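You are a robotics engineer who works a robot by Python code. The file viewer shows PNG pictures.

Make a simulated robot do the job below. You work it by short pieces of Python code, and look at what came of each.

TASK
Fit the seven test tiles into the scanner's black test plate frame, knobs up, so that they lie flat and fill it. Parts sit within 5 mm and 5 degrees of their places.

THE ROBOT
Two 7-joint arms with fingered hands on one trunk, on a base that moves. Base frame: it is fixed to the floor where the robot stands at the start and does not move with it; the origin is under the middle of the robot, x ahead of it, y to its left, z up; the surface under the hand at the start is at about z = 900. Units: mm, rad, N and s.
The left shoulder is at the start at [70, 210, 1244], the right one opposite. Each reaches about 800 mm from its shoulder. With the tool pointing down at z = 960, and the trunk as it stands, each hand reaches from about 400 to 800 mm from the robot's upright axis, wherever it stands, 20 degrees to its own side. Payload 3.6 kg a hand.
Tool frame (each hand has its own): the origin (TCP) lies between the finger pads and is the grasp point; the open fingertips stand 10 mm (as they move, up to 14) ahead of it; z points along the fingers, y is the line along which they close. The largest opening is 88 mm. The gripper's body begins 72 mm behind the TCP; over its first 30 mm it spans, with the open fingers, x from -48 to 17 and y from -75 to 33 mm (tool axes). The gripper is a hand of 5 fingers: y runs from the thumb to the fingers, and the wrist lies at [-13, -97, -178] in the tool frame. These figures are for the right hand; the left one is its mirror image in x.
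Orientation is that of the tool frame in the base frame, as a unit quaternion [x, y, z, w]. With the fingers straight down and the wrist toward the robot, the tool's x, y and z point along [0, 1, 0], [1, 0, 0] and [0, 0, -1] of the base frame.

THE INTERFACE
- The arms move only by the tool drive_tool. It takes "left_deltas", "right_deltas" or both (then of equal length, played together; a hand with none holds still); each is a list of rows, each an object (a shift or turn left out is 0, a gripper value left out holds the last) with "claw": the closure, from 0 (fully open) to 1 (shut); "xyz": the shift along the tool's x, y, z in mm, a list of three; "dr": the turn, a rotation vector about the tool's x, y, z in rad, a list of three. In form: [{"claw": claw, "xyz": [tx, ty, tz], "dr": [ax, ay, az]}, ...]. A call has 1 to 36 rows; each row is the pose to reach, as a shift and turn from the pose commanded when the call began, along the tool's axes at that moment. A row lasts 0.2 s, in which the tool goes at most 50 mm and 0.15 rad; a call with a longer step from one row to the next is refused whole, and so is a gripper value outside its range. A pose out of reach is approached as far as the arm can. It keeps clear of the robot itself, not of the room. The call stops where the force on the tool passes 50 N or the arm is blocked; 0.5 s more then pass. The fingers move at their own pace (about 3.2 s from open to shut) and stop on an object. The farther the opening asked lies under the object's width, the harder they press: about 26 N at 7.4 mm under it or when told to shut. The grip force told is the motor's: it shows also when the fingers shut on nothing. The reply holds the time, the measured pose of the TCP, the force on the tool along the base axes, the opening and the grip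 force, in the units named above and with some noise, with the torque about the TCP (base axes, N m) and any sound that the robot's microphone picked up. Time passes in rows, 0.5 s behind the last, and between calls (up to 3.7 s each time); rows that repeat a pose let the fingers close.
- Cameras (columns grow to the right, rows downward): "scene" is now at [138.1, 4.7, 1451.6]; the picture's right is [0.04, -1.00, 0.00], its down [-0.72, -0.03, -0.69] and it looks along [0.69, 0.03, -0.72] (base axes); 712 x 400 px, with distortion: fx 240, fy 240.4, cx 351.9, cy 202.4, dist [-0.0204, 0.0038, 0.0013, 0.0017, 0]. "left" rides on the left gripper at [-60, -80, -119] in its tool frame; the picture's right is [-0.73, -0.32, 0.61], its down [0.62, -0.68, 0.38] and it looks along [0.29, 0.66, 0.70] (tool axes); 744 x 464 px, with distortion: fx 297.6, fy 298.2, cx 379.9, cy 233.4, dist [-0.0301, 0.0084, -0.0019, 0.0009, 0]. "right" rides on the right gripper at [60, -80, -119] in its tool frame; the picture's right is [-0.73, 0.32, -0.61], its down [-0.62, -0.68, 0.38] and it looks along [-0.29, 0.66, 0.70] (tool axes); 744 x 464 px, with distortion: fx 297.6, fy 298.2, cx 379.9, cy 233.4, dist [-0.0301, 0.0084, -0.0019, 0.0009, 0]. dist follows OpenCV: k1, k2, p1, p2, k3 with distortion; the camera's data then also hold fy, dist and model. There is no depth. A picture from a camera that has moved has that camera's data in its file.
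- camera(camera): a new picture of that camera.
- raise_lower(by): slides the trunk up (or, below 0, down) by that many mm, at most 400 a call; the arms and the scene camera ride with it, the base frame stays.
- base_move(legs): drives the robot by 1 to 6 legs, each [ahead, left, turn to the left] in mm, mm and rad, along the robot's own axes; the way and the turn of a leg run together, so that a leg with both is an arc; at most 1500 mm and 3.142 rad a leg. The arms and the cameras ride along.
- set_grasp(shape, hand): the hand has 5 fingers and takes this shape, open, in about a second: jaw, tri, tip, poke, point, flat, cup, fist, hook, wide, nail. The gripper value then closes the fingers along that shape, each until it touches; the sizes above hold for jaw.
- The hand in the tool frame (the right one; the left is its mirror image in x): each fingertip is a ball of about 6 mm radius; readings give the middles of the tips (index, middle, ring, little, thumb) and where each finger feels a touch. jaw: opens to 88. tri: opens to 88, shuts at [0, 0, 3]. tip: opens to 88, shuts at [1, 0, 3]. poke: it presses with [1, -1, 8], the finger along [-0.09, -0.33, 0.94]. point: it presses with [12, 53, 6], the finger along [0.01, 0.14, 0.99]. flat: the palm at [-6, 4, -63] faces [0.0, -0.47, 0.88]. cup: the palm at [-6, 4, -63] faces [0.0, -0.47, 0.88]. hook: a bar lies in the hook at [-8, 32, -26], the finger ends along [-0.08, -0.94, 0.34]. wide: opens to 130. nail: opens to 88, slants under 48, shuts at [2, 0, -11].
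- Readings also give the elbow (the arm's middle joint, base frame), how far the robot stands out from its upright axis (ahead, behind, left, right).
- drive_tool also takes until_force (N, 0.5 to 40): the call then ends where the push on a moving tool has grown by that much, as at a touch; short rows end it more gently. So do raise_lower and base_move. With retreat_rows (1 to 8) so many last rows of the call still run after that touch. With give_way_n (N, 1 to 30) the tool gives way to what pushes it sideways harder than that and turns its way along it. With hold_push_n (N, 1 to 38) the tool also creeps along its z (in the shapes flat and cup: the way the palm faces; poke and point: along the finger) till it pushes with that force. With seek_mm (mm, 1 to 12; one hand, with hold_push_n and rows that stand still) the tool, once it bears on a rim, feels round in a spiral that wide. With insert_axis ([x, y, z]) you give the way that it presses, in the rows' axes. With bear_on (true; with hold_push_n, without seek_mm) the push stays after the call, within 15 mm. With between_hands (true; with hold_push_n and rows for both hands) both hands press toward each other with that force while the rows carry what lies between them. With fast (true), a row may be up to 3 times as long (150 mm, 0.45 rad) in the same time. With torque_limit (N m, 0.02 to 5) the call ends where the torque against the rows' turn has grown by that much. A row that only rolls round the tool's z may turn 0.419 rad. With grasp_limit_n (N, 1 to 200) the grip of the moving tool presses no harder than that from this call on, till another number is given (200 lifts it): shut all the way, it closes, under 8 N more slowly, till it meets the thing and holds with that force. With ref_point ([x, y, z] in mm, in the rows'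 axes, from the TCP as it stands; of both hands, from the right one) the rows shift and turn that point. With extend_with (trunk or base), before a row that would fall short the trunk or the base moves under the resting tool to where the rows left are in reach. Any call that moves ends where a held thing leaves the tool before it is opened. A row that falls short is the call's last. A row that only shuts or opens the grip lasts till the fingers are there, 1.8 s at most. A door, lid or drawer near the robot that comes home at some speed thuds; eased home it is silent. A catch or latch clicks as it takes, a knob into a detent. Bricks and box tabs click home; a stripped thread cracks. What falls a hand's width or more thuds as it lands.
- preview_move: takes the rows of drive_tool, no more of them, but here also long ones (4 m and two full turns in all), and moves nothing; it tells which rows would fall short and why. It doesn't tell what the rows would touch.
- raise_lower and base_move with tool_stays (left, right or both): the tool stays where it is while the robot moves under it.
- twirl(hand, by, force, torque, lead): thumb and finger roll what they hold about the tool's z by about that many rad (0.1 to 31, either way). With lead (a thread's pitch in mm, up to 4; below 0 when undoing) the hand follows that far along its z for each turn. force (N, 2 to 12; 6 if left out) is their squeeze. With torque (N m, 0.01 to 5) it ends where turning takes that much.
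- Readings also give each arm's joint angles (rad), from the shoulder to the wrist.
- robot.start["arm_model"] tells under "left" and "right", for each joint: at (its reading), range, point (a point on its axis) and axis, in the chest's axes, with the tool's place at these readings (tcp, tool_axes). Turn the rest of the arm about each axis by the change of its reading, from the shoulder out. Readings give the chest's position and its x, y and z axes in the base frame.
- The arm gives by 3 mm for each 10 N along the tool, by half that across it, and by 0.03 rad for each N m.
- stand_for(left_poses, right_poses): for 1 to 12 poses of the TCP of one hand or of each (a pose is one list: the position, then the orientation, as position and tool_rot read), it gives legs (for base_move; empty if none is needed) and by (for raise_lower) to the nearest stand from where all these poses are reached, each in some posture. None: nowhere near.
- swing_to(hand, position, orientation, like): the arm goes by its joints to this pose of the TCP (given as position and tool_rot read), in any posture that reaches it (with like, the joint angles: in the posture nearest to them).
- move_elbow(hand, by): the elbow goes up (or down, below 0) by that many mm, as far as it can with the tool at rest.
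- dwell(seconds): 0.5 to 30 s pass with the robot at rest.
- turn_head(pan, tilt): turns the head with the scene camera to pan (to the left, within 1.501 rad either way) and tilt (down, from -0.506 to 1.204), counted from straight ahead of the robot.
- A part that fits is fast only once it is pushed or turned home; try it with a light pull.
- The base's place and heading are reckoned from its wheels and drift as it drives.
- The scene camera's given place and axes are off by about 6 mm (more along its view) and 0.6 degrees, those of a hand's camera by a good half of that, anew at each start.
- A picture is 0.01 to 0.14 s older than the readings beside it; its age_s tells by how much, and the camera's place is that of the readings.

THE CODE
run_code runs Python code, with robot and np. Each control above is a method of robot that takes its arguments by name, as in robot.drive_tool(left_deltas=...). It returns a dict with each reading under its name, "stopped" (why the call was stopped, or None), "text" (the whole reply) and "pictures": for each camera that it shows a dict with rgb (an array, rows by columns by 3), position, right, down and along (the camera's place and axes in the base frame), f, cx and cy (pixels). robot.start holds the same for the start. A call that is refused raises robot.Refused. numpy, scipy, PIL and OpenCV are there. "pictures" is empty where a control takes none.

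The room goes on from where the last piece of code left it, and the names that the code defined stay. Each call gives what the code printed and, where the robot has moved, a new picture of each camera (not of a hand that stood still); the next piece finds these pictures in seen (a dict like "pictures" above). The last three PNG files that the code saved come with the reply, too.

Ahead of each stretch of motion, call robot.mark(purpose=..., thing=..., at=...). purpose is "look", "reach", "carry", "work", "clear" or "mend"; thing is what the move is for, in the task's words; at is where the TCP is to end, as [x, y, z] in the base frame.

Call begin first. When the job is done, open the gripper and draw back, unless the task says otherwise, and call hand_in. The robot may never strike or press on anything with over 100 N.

Request:
begin()

```text
The code runs in /workdir/runs/start0.
time: 0.0
left_position: [466.9, 298.8, 1159.0]
left_tool_rot: [0.707, 0.707, -0.001, 0.0]
left_contact_force: [0.1, 0.7, 0.2]
left_torque: [-0.03, 0.05, 0.0]
left_grip_width: 87.4
left_grip_force: 0.1
left_shape: jaw
left_fingertips: [[-4.6, 48.7, 2.0], [9.2, 50.1, 3.4], [23.4, 49.9, 0.4], [36.0, 47.7, -16.0], [-0.4, -49.8, 1.1]]
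left_joint angles: [-0.209, 2.072, 0.309, 2.187, 1.499, -0.894, 0.93]
left_elbow: [129.3, 475.8, 1390.4]
right_position: [508.3, -102.5, 1185.1]
right_tool_rot: [0.707, 0.708, -0.001, -0.001]
right_contact_force: [-0.5, -0.8, 0.5]
right_torque: [0.02, -0.03, 0.02]
right_grip_width: 87.4
right_grip_force: 0.0
right_shape: jaw
right_fingertips: [[4.8, 49.3, 1.4], [-9.6, 50.3, 3.1], [-23.7, 49.7, 0.2], [-36.1, 48.0, -15.7], [0.3, -50.1, 1.2]]
right_joint angles: [2.011, 0.707, -1.688, 2.005, 1.319, -1.412, 1.328]
right_elbow: [300.5, -388.0, 1346.3]
trunk travel left (down, up): [-779.0, 161.0]
robot x, y, heading: [0.2, -1.6, 0.003]
stands out: [572.0, 267.0, 555.0, 451.0]
chest position: [3.3, 0.7, 1242.8]
chest axes: [[1.0, 0.0, -0.0024], [0.0, 1.0, -0.0006], [0.0024, 0.0006, 1.0]]
head pan, tilt: [0.045, 0.799]
at 0 s; pictures: scene, right, left
```

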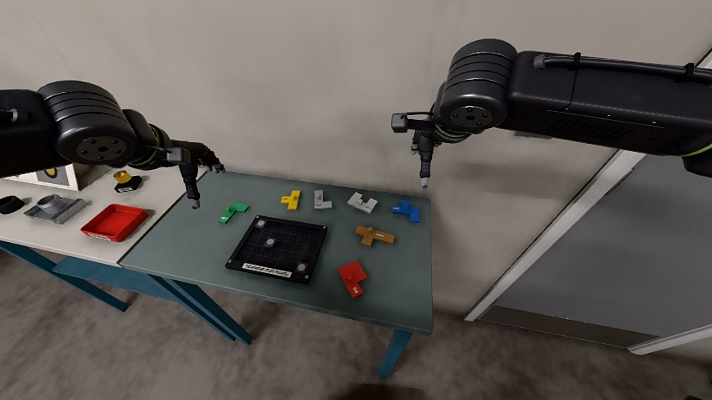

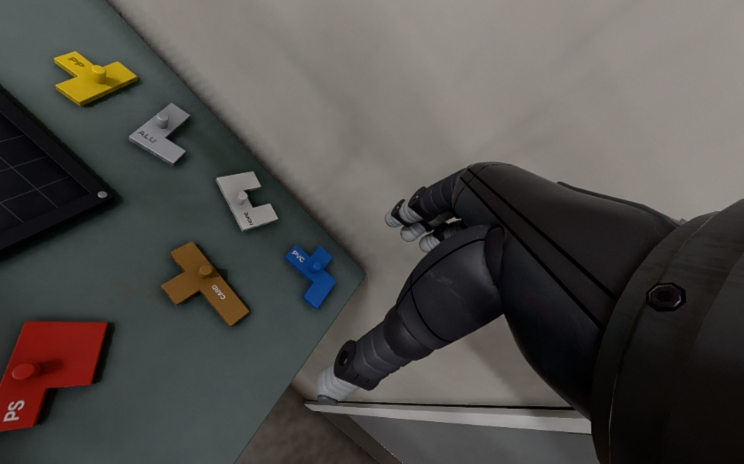

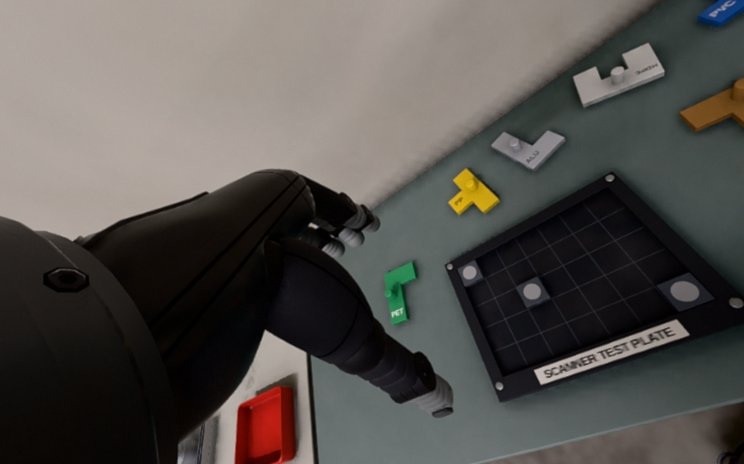

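```python
import cv2, numpy as np, os
from PIL import Image
print(robot.start.keys())
P0 = robot.start['pictures']
for k,v in P0.items():
    print(k, {a:(b if a!='rgb' else b.shape) for a,b in v.items()})
print(robot.start['arm_model'])
def save(name, rgb, box=None, s=1):
    im = np.asarray(rgb)
    if box: im = im[box[1]:box[3], box[0]:box[2]]
    im = cv2.resize(im, None, fx=s, fy=s, interpolation=cv2.INTER_CUBIC)
    Image.fromarray(im.astype(np.uint8)).save(name)
save('a.png', P0['scene']['rgb'], (200,170,440,310), 5)
save('b.png', P0['left']['rgb'], (372,0,744,420), 3)
save('c.png', P0['right']['rgb'], (0,30,372,440), 3)
```

```text
dict_keys(['stopped', 'text', 'time', 'left_position', 'left_tool_rot', 'left_contact_force', 'left_torque', 'left_grip_width', 'left_grip_force', 'left_shape', 'left_fingertips', 'left_joint angles', 'left_elbow', 'right_position', 'right_tool_rot', 'right_contact_force', 'right_torque', 'right_grip_width', 'right_grip_force', 'right_shape', 'right_fingertips', 'right_joint angles', 'right_elbow', 'trunk travel left (down, up)', 'robot x, y, heading', 'stands out', 'chest position', 'chest axes', 'head pan, tilt', 'pictures', 'arm_model'])
scene {'position': array([ 138.1,    4.7, 1451.6]), 'right': array([ 4.46e-02, -9.99e-01,  5.00e-04]), 'down': array([-0.7184, -0.0324, -0.6948]), 'along': array([ 0.6942,  0.0306, -0.7192]), 'f': 240.0, 'cx': 351.9, 'cy': 202.4, 'fy': 240.4, 'dist': array([-0.0204,  0.0038,  0.0013,  0.0017,  0.    ]), 'model': 'radial', 'age_s': 0.088, 'rgb': (400, 712, 3)}
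right {'position': array([ 428.8,  -43.3, 1303.9]), 'right': array([ 0.3239, -0.7253,  0.6074]), 'down': array([-0.682 , -0.624 , -0.3814]), 'along': array([ 0.6557, -0.2907, -0.6968]), 'f': 297.6, 'cx': 379.9, 'cy': 233.4, 'fy': 298.2, 'dist': array([-0.0301,  0.0084, -0.0019,  0.0009,  0.    ]), 'model': 'radial', 'age_s': 0.103, 'rgb': (464, 744, 3)}
left {'position': array([ 386.9,  238.5, 1277.4]), 'right': array([-0.3261, -0.726 , -0.6053]), 'down': array([-0.6809,  0.6246, -0.3824]), 'along': array([ 0.6558,  0.2875, -0.6981]), 'f': 297.6, 'cx': 379.9, 'cy': 233.4, 'fy': 298.2, 'dist': array([-0.0301,  0.0084, -0.0019,  0.0009,  0.    ]), 'model': 'radial', 'age_s': 0.105, 'rgb': (464, 744, 3)}
{'left': {'at': [-0.20874, 2.07118, 0.30962, 2.1869, 1.49854, -0.89431, 0.93113], 'range': [[-1.15192, 2.96706], [-0.40143, 2.56563], [-2.56563, 2.56563], [0.03491, 2.51327], [-2.86234, 2.86234], [-1.41372, 1.41372], [-3.00197, 3.00197]], 'point': [[67.0, 141.6, 0.4], [67.0, 209.5, 0.4], [76.1, 290.2, 43.7], [125.9, 474.3, 146.6], [214.6, 434.4, 138.6], [362.9, 310.3, 95.6], [396.1, 310.3, 51.7]], 'axis': [[0.0, -1.0, -0.0006], [0.9788, 0.0001, -0.2049], [-0.0983, -0.8771, -0.4701], [0.1271, 0.4574, -0.8801], [-0.7487, 0.6263, 0.2174], [-0.6397, -0.5967, -0.4845], [-0.6042, 0.0008, 0.7968]], 'slides': [False, False, False, False, False, False, False], 'tcp': [460.3, 297.6, -82.0], 'tool_axes': [[0.0008, 1.0, -0.0004], [1.0, -0.0008, 0.003], [0.003, -0.0004, -1.0]]}, 'right': {'at': [2.01114, 0.70668, -1.68756, 2.00591, 1.31947, -1.41249, 1.32854], 'range': [[-1.15192, 2.96706], [-0.40143, 2.56563], [-2.56563, 2.56563], [0.03491, 2.51327], [-2.86234, 2.86234], [-1.41372, 1.41372], [-3.00197, 3.00197]], 'point': [[67.0, -143.1, 0.2], [67.0, -211.1, 0.2], [130.3, -270.8, 30.1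], [296.2, -388.3, 105.0], [348.6, -306.9, 117.4], [404.9, -117.1, 121.0], [438.1, -117.0, 77.2]], 'axis': [[0.0, -1.0, -0.0006], [0.4284, 0.0006, -0.9036], [0.6872, -0.6496, 0.3254], [-0.3571, 0.0881, 0.9299], [0.284, 0.9586, 0.0183], [0.7731, -0.2403, 0.5871], [0.6049, 0.0005, -0.7963]], 'slides': [False, False, False, False, False, False, False], 'tcp': [502.4, -104.3, -56.4], 'tool_axes': [[0.0, 1.0, 0.0006], [1.0, 0.0, 0.0038], [0.0038, 0.0006, -1.0]]}}
at 0 s; pictures: a.png, b.png, c.png
```

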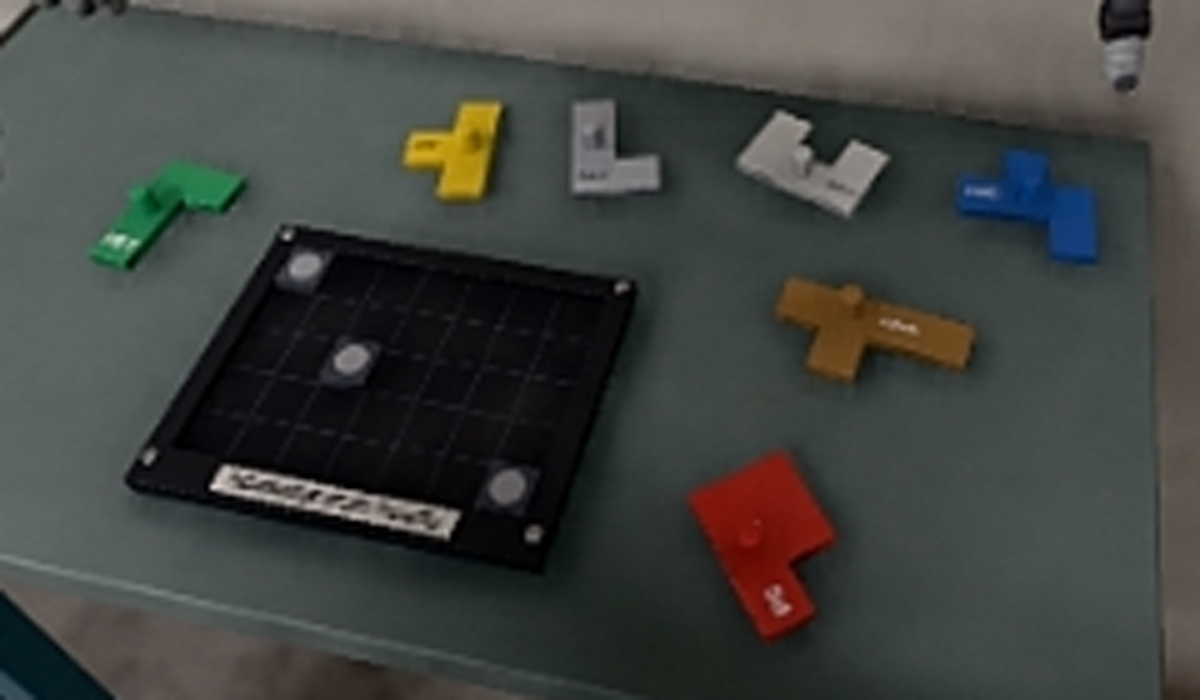

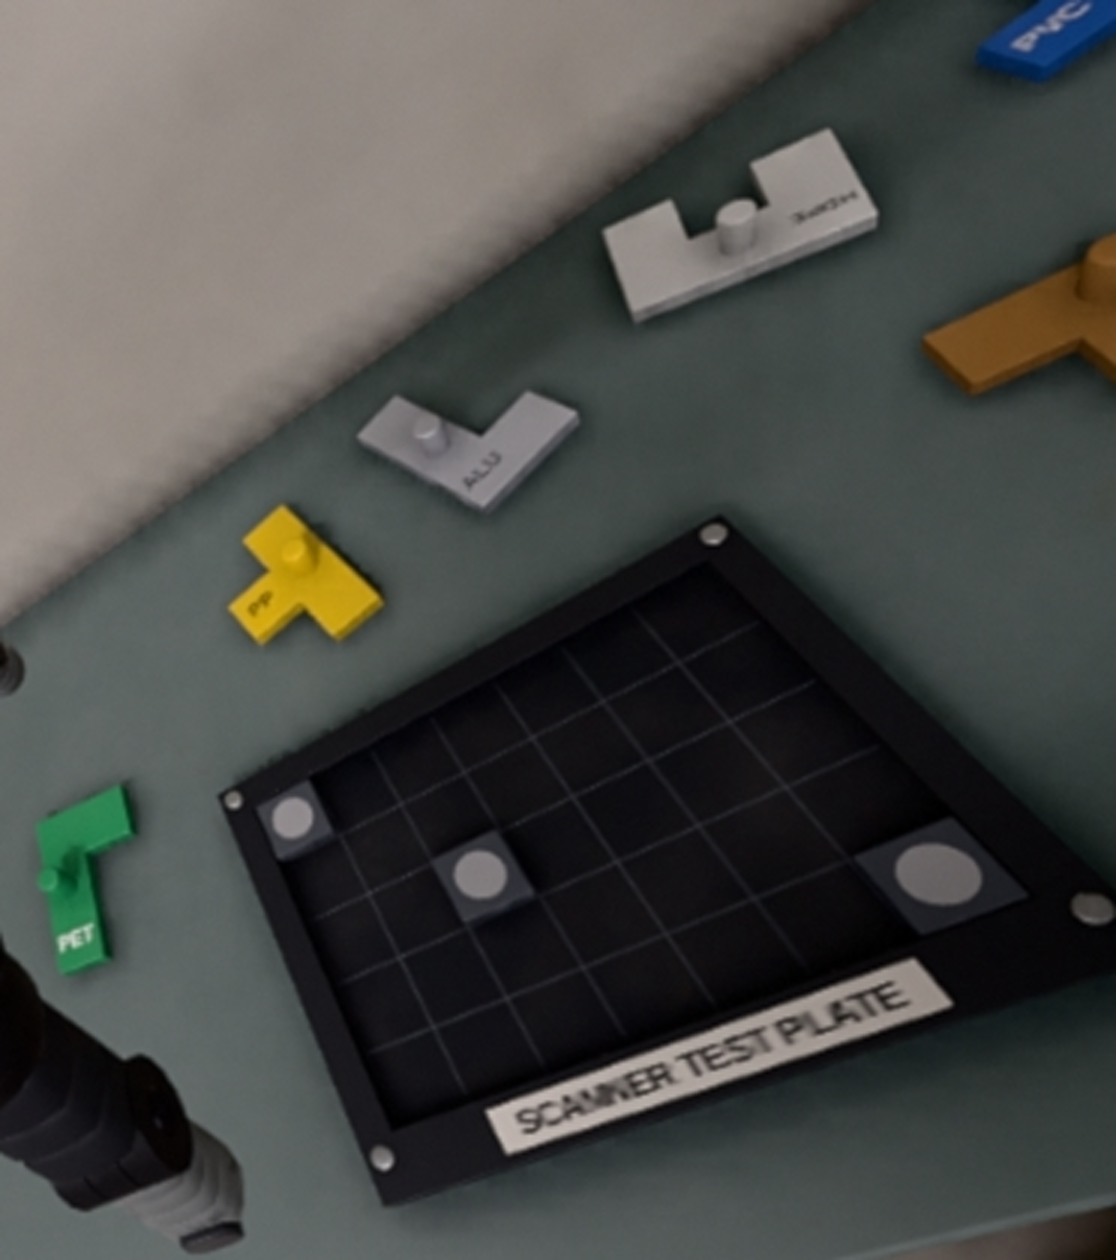

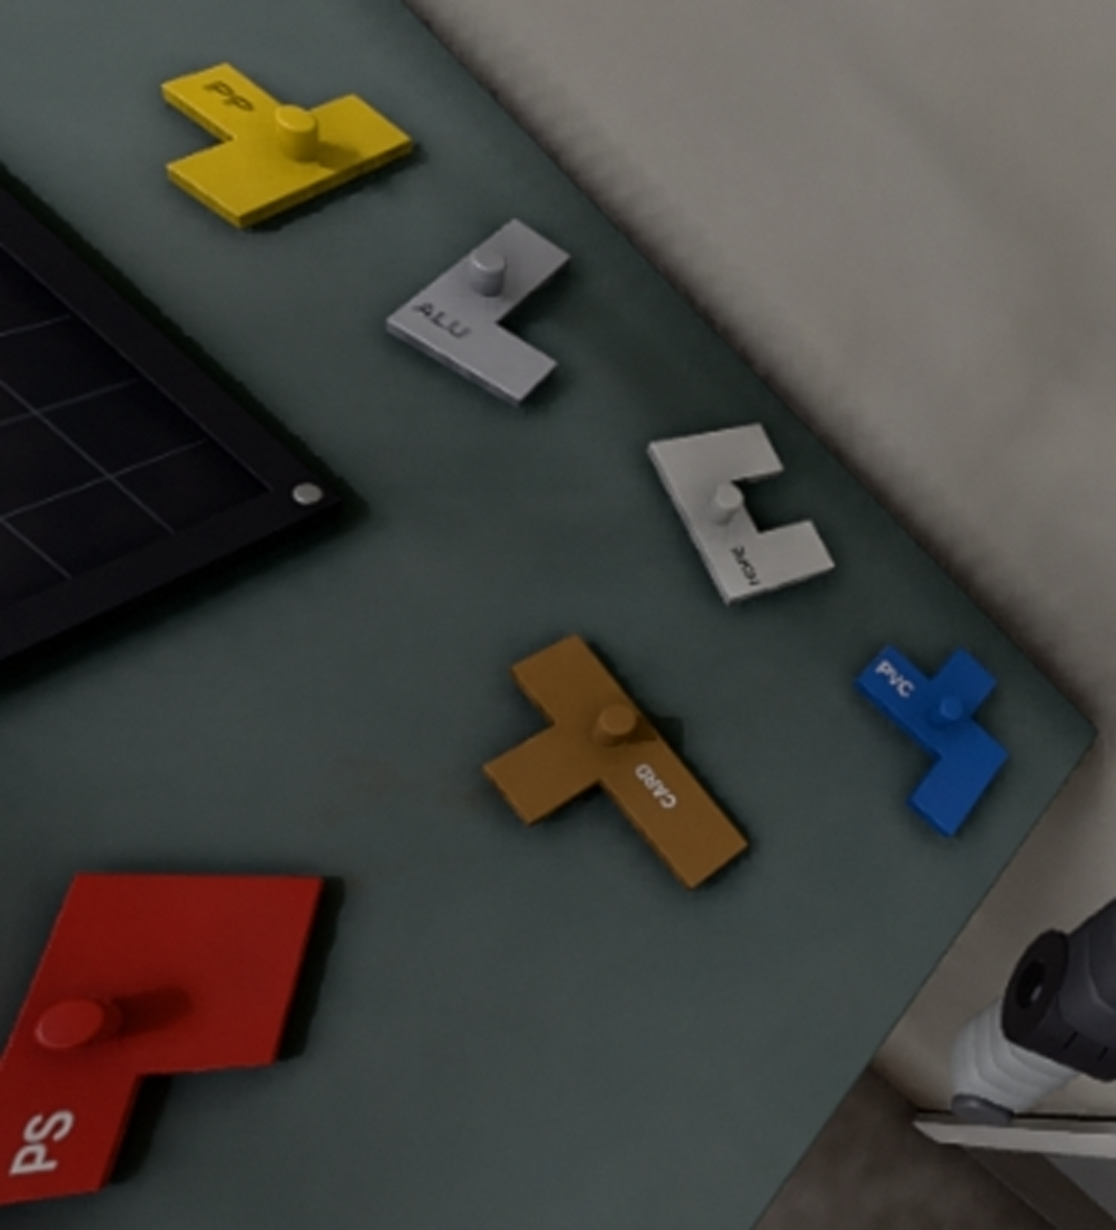

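```python
from scipy.spatial.transform import Rotation as Rot
def camR(c):
    R = np.array([c['right'],c['down'],c['along']],float)
    u,s,vt = np.linalg.svd(R); return u@vt
def proj(c, X):
    X = np.asarray(X,float); sh = X.shape[:-1]
    p = (X.reshape(-1,3)-np.asarray(c['position']))@camR(c).T
    x = p[:,0]/p[:,2]; y = p[:,1]/p[:,2]
    k1,k2,p1,p2,k3 = c['dist']; r2=x*x+y*y
    d = 1+k1*r2+k2*r2**2+k3*r2**3
    xd = x*d+2*p1*x*y+p2*(r2+2*x*x); yd = y*d+p1*(r2+2*y*y)+2*p2*x*y
    uv = np.stack([c['f']*xd+c['cx'], c['fy']*yd+c['cy']],-1)
    uv[p[:,2]<=0] = -1e4
    return uv.reshape(sh+(2,))
def ray(c, uv):
    K = np.array([[c['f'],0,c['cx']],[0,c['fy'],c['cy']],[0,0,1]])
    uv = np.asarray(uv,float).reshape(-1,1,2)
    n = cv2.undistortPointsIter(uv,K,np.asarray(c['dist'],float),None,None,(cv2.TERM_CRITERIA_COUNT|cv2.TERM_CRITERIA_EPS,50,1e-9)).reshape(-1,2)
    d = np.c_[n,np.ones(len(n))]@camR(c)
    return d/np.linalg.norm(d,axis=1,keepdims=True)
def onz(c, uv, z):
    d = ray(c,uv); o=np.asarray(c['position'])
    return o+d*((z-o[2])/d[:,2])[:,None]
def tri(obs):
    A=np.zeros((3,3));b=np.zeros(3)
    for c,uv in obs:
        d=ray(c,uv)[0]; M=np.eye(3)-np.outer(d,d); A+=M; b+=M@np.asarray(c['position'])
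    X=np.linalg.solve(A,b)
    return X,[np.round(proj(c,X)-uv,1) for c,uv in obs]
def top(c, z, x0,x1,y0,y1,s=2):
    # picture: up = +x, left=+y
    xs = x1-np.arange(int((x1-x0)*s))/s; ys = y1-np.arange(int((y1-y0)*s))/s
    X,Y = np.meshgrid(xs,ys,indexing='ij')
    uv = proj(c,np.stack([X,Y,np.full_like(X,z)],-1)).astype(np.float32)
    return cv2.remap(np.asarray(c['rgb']),uv[...,0],uv[...,1],cv2.INTER_CUBIC)
def snap(name,n=6):
    cs=[robot.camera(camera=name)['pictures'][name] for _ in range(n)]
    c=dict(cs[-1]); c['rgb']=np.clip(np.mean([np.asarray(k['rgb'],float) for k in cs],0)+.5,0,255).astype(np.uint8)
    for k in ['position','right','down','along']:
        c[k]=np.mean([q[k] for q in cs],0)
    c['sd']=np.std([q['position'] for q in cs],0)
    return c
S0={k:snap(k) for k in ['scene','left','right']}
for k in S0: print(k,S0[k]['position'],S0[k]['sd'],S0[k]['along'])
r=robot.camera(camera='scene'); print(r['text'])
def gam(im,g=0.6): return (255*(np.asarray(im)/255.)**g).astype(np.uint8)
for k,n in zip(['scene','left','right'],'abc'):
    save(n+'.png', gam(top(S0[k],905,380,820,-260,460,2)))
```

```text
scene [ 138.1    4.7 1451.6] [0.00000000e+00 0.00000000e+00 2.27373675e-13] [ 0.6942  0.0306 -0.7192]
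left [ 386.9  238.5 1277.4] [5.68434189e-14 0.00000000e+00 2.27373675e-13] [ 0.6558  0.2875 -0.6981]
right [ 428.8  -43.3 1303.9] [0.00000000e+00 7.10542736e-15 2.27373675e-13] [ 0.6557 -0.2907 -0.6968]
taken
at 0 s; pictures: a.png, b.png, c.png
```

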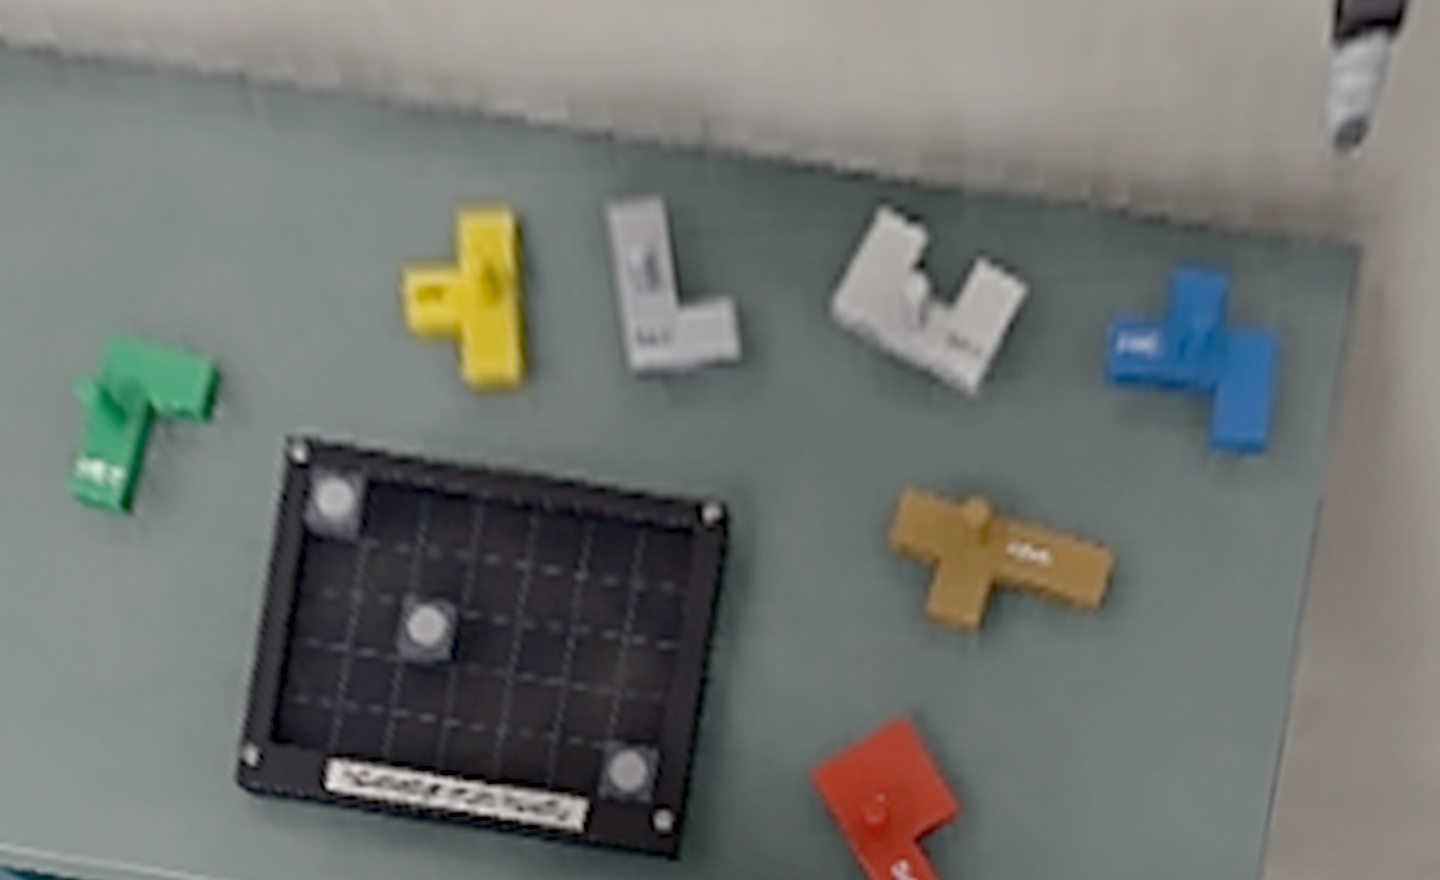

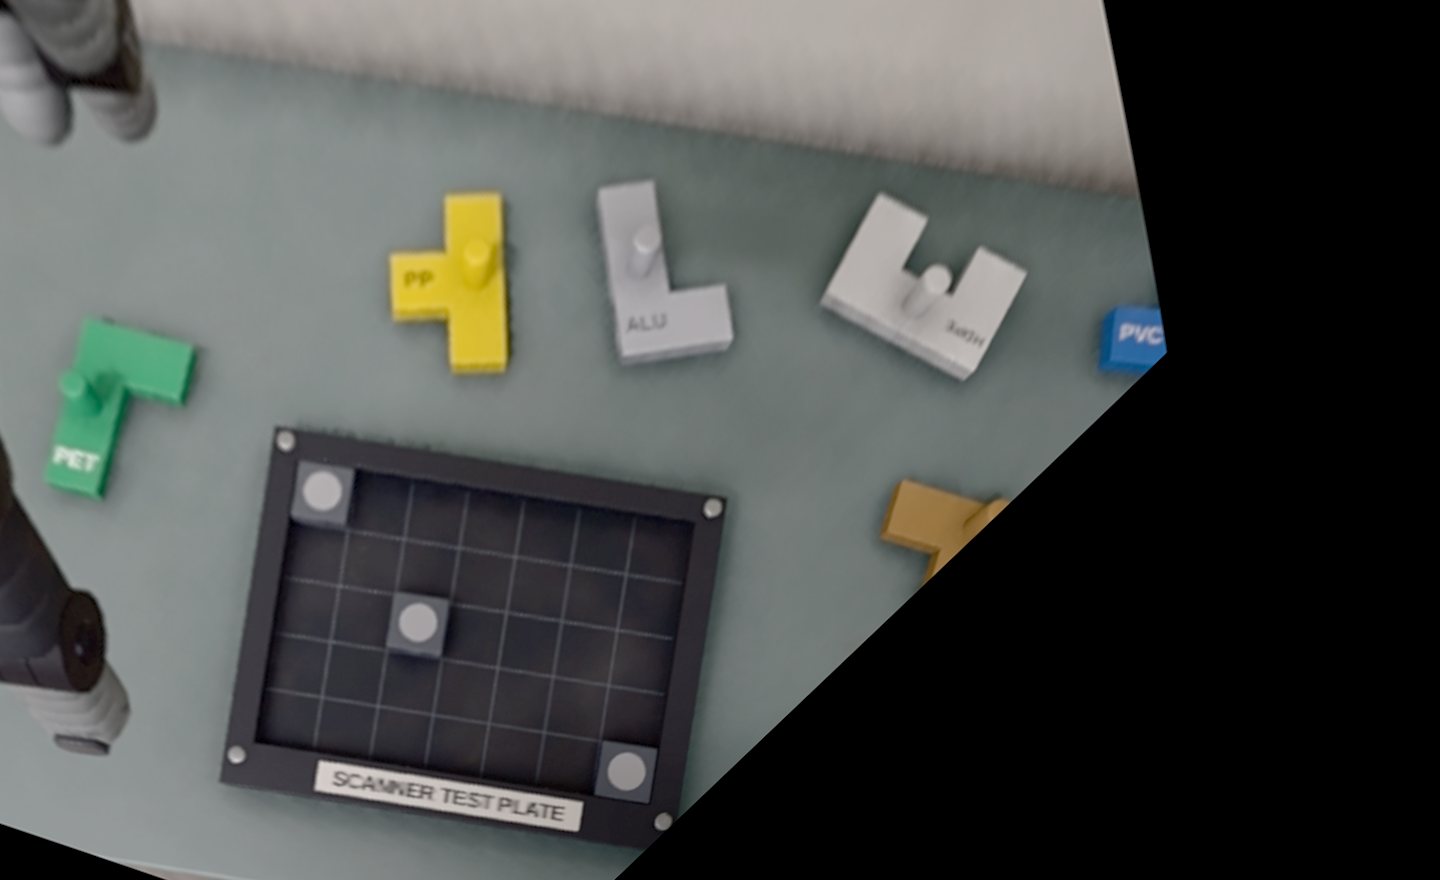

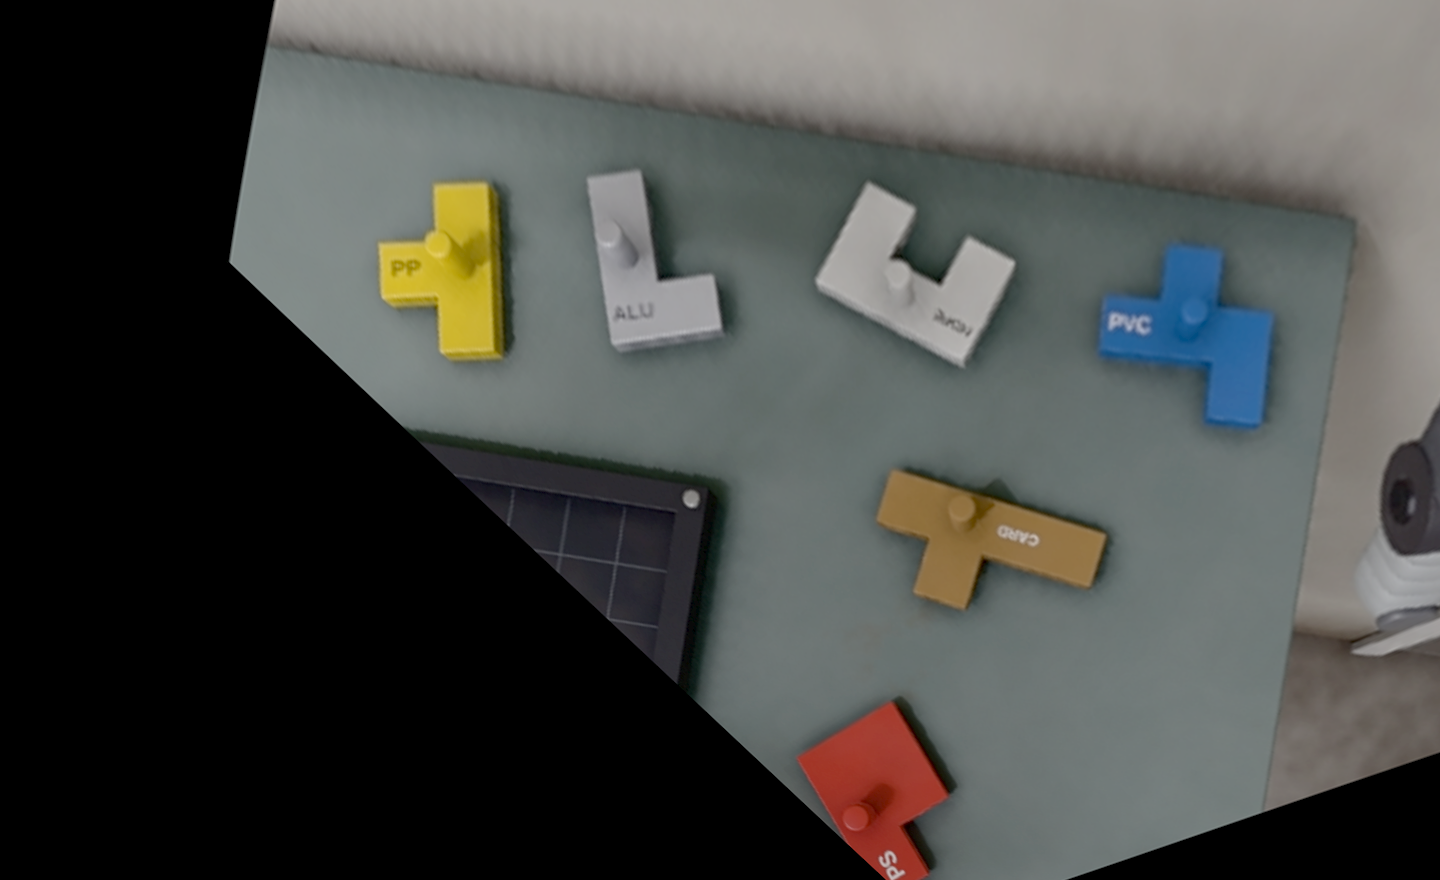

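```python
# cells relative to knob cell, (col right, row down) in top view
T = dict(
 green=[(0,-1),(1,-1),(0,0),(0,1)],
 yellow=[(0,-1),(0,0),(0,1),(-1,0)],
 alu=[(0,-1),(0,0),(0,1),(1,1)],
 white=[(-1,-1),(1,-1),(-1,0),(0,0),(1,0)],
 blue=[(0,-1),(-1,0),(0,0),(1,0),(1,1)],
 brown=[(-1,0),(0,0),(1,0),(2,0),(0,1)],
 red=[(0,-1),(1,-1),(0,0),(1,0),(0,1)])
def rotc(cs,k): # k quarter turns ccw seen from above
    for _ in range(k%4): cs=[(r,-c) for c,r in cs]
    return cs
free={(c,r) for c in range(7) for r in range(5)}-{(0,0),(2,2),(6,4)}
sols=[]
def solve(fr,left,acc):
    if not left: sols.append(acc); return
    p=min(fr)
    for n in left:
        for k in range(4):
            cs=rotc(T[n],k); m=min(cs); o=(p[0]-m[0],p[1]-m[1])
            s={(c+o[0],r+o[1]) for c,r in cs}
            if s<=fr: solve(fr-s,[q for q in left if q!=n],{**acc,n:(k,o,s)})
solve(free,list(T),{})
print(len(sols))
for s in sols:
    g=[['## ']*7 for _ in range(5)]
    for n,(k,o,cs) in s.items():
        for c,r in cs: g[r][c]=(n[:2].upper() if (c,r)==o else n[:2])+' '
    print('\n'.join(''.join(r) for r in g)); print({n:v[:2] for n,v in s.items()})
```

```text
1
## gr gr ye wh WH wh 
al GR ye YE wh bl wh 
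AL gr ## ye bl BL bl 
al al br re RE re bl 
br br BR br re re ## 
{'alu': (0, (0, 2)), 'brown': (2, (2, 4)), 'green': (0, (1, 1)), 'yellow': (0, (3, 1)), 'red': (3, (4, 3)), 'white': (2, (5, 0)), 'blue': (0, (5, 2))}
at 0 s; pictures: none, as the robot has not moved
```

```python
SOL=sols[0]
save('a.png', gam(S0['right']['rgb'],.8), (40,40,200,175), 8)
save('b.png', gam(S0['left']['rgb'],.8), (480,30,680,180), 7)
save('c.png', gam(S0['left']['rgb'],.5), (435,160,744,410), 5)
```

```text
at 0 s; pictures: a.png, b.png, c.png
```

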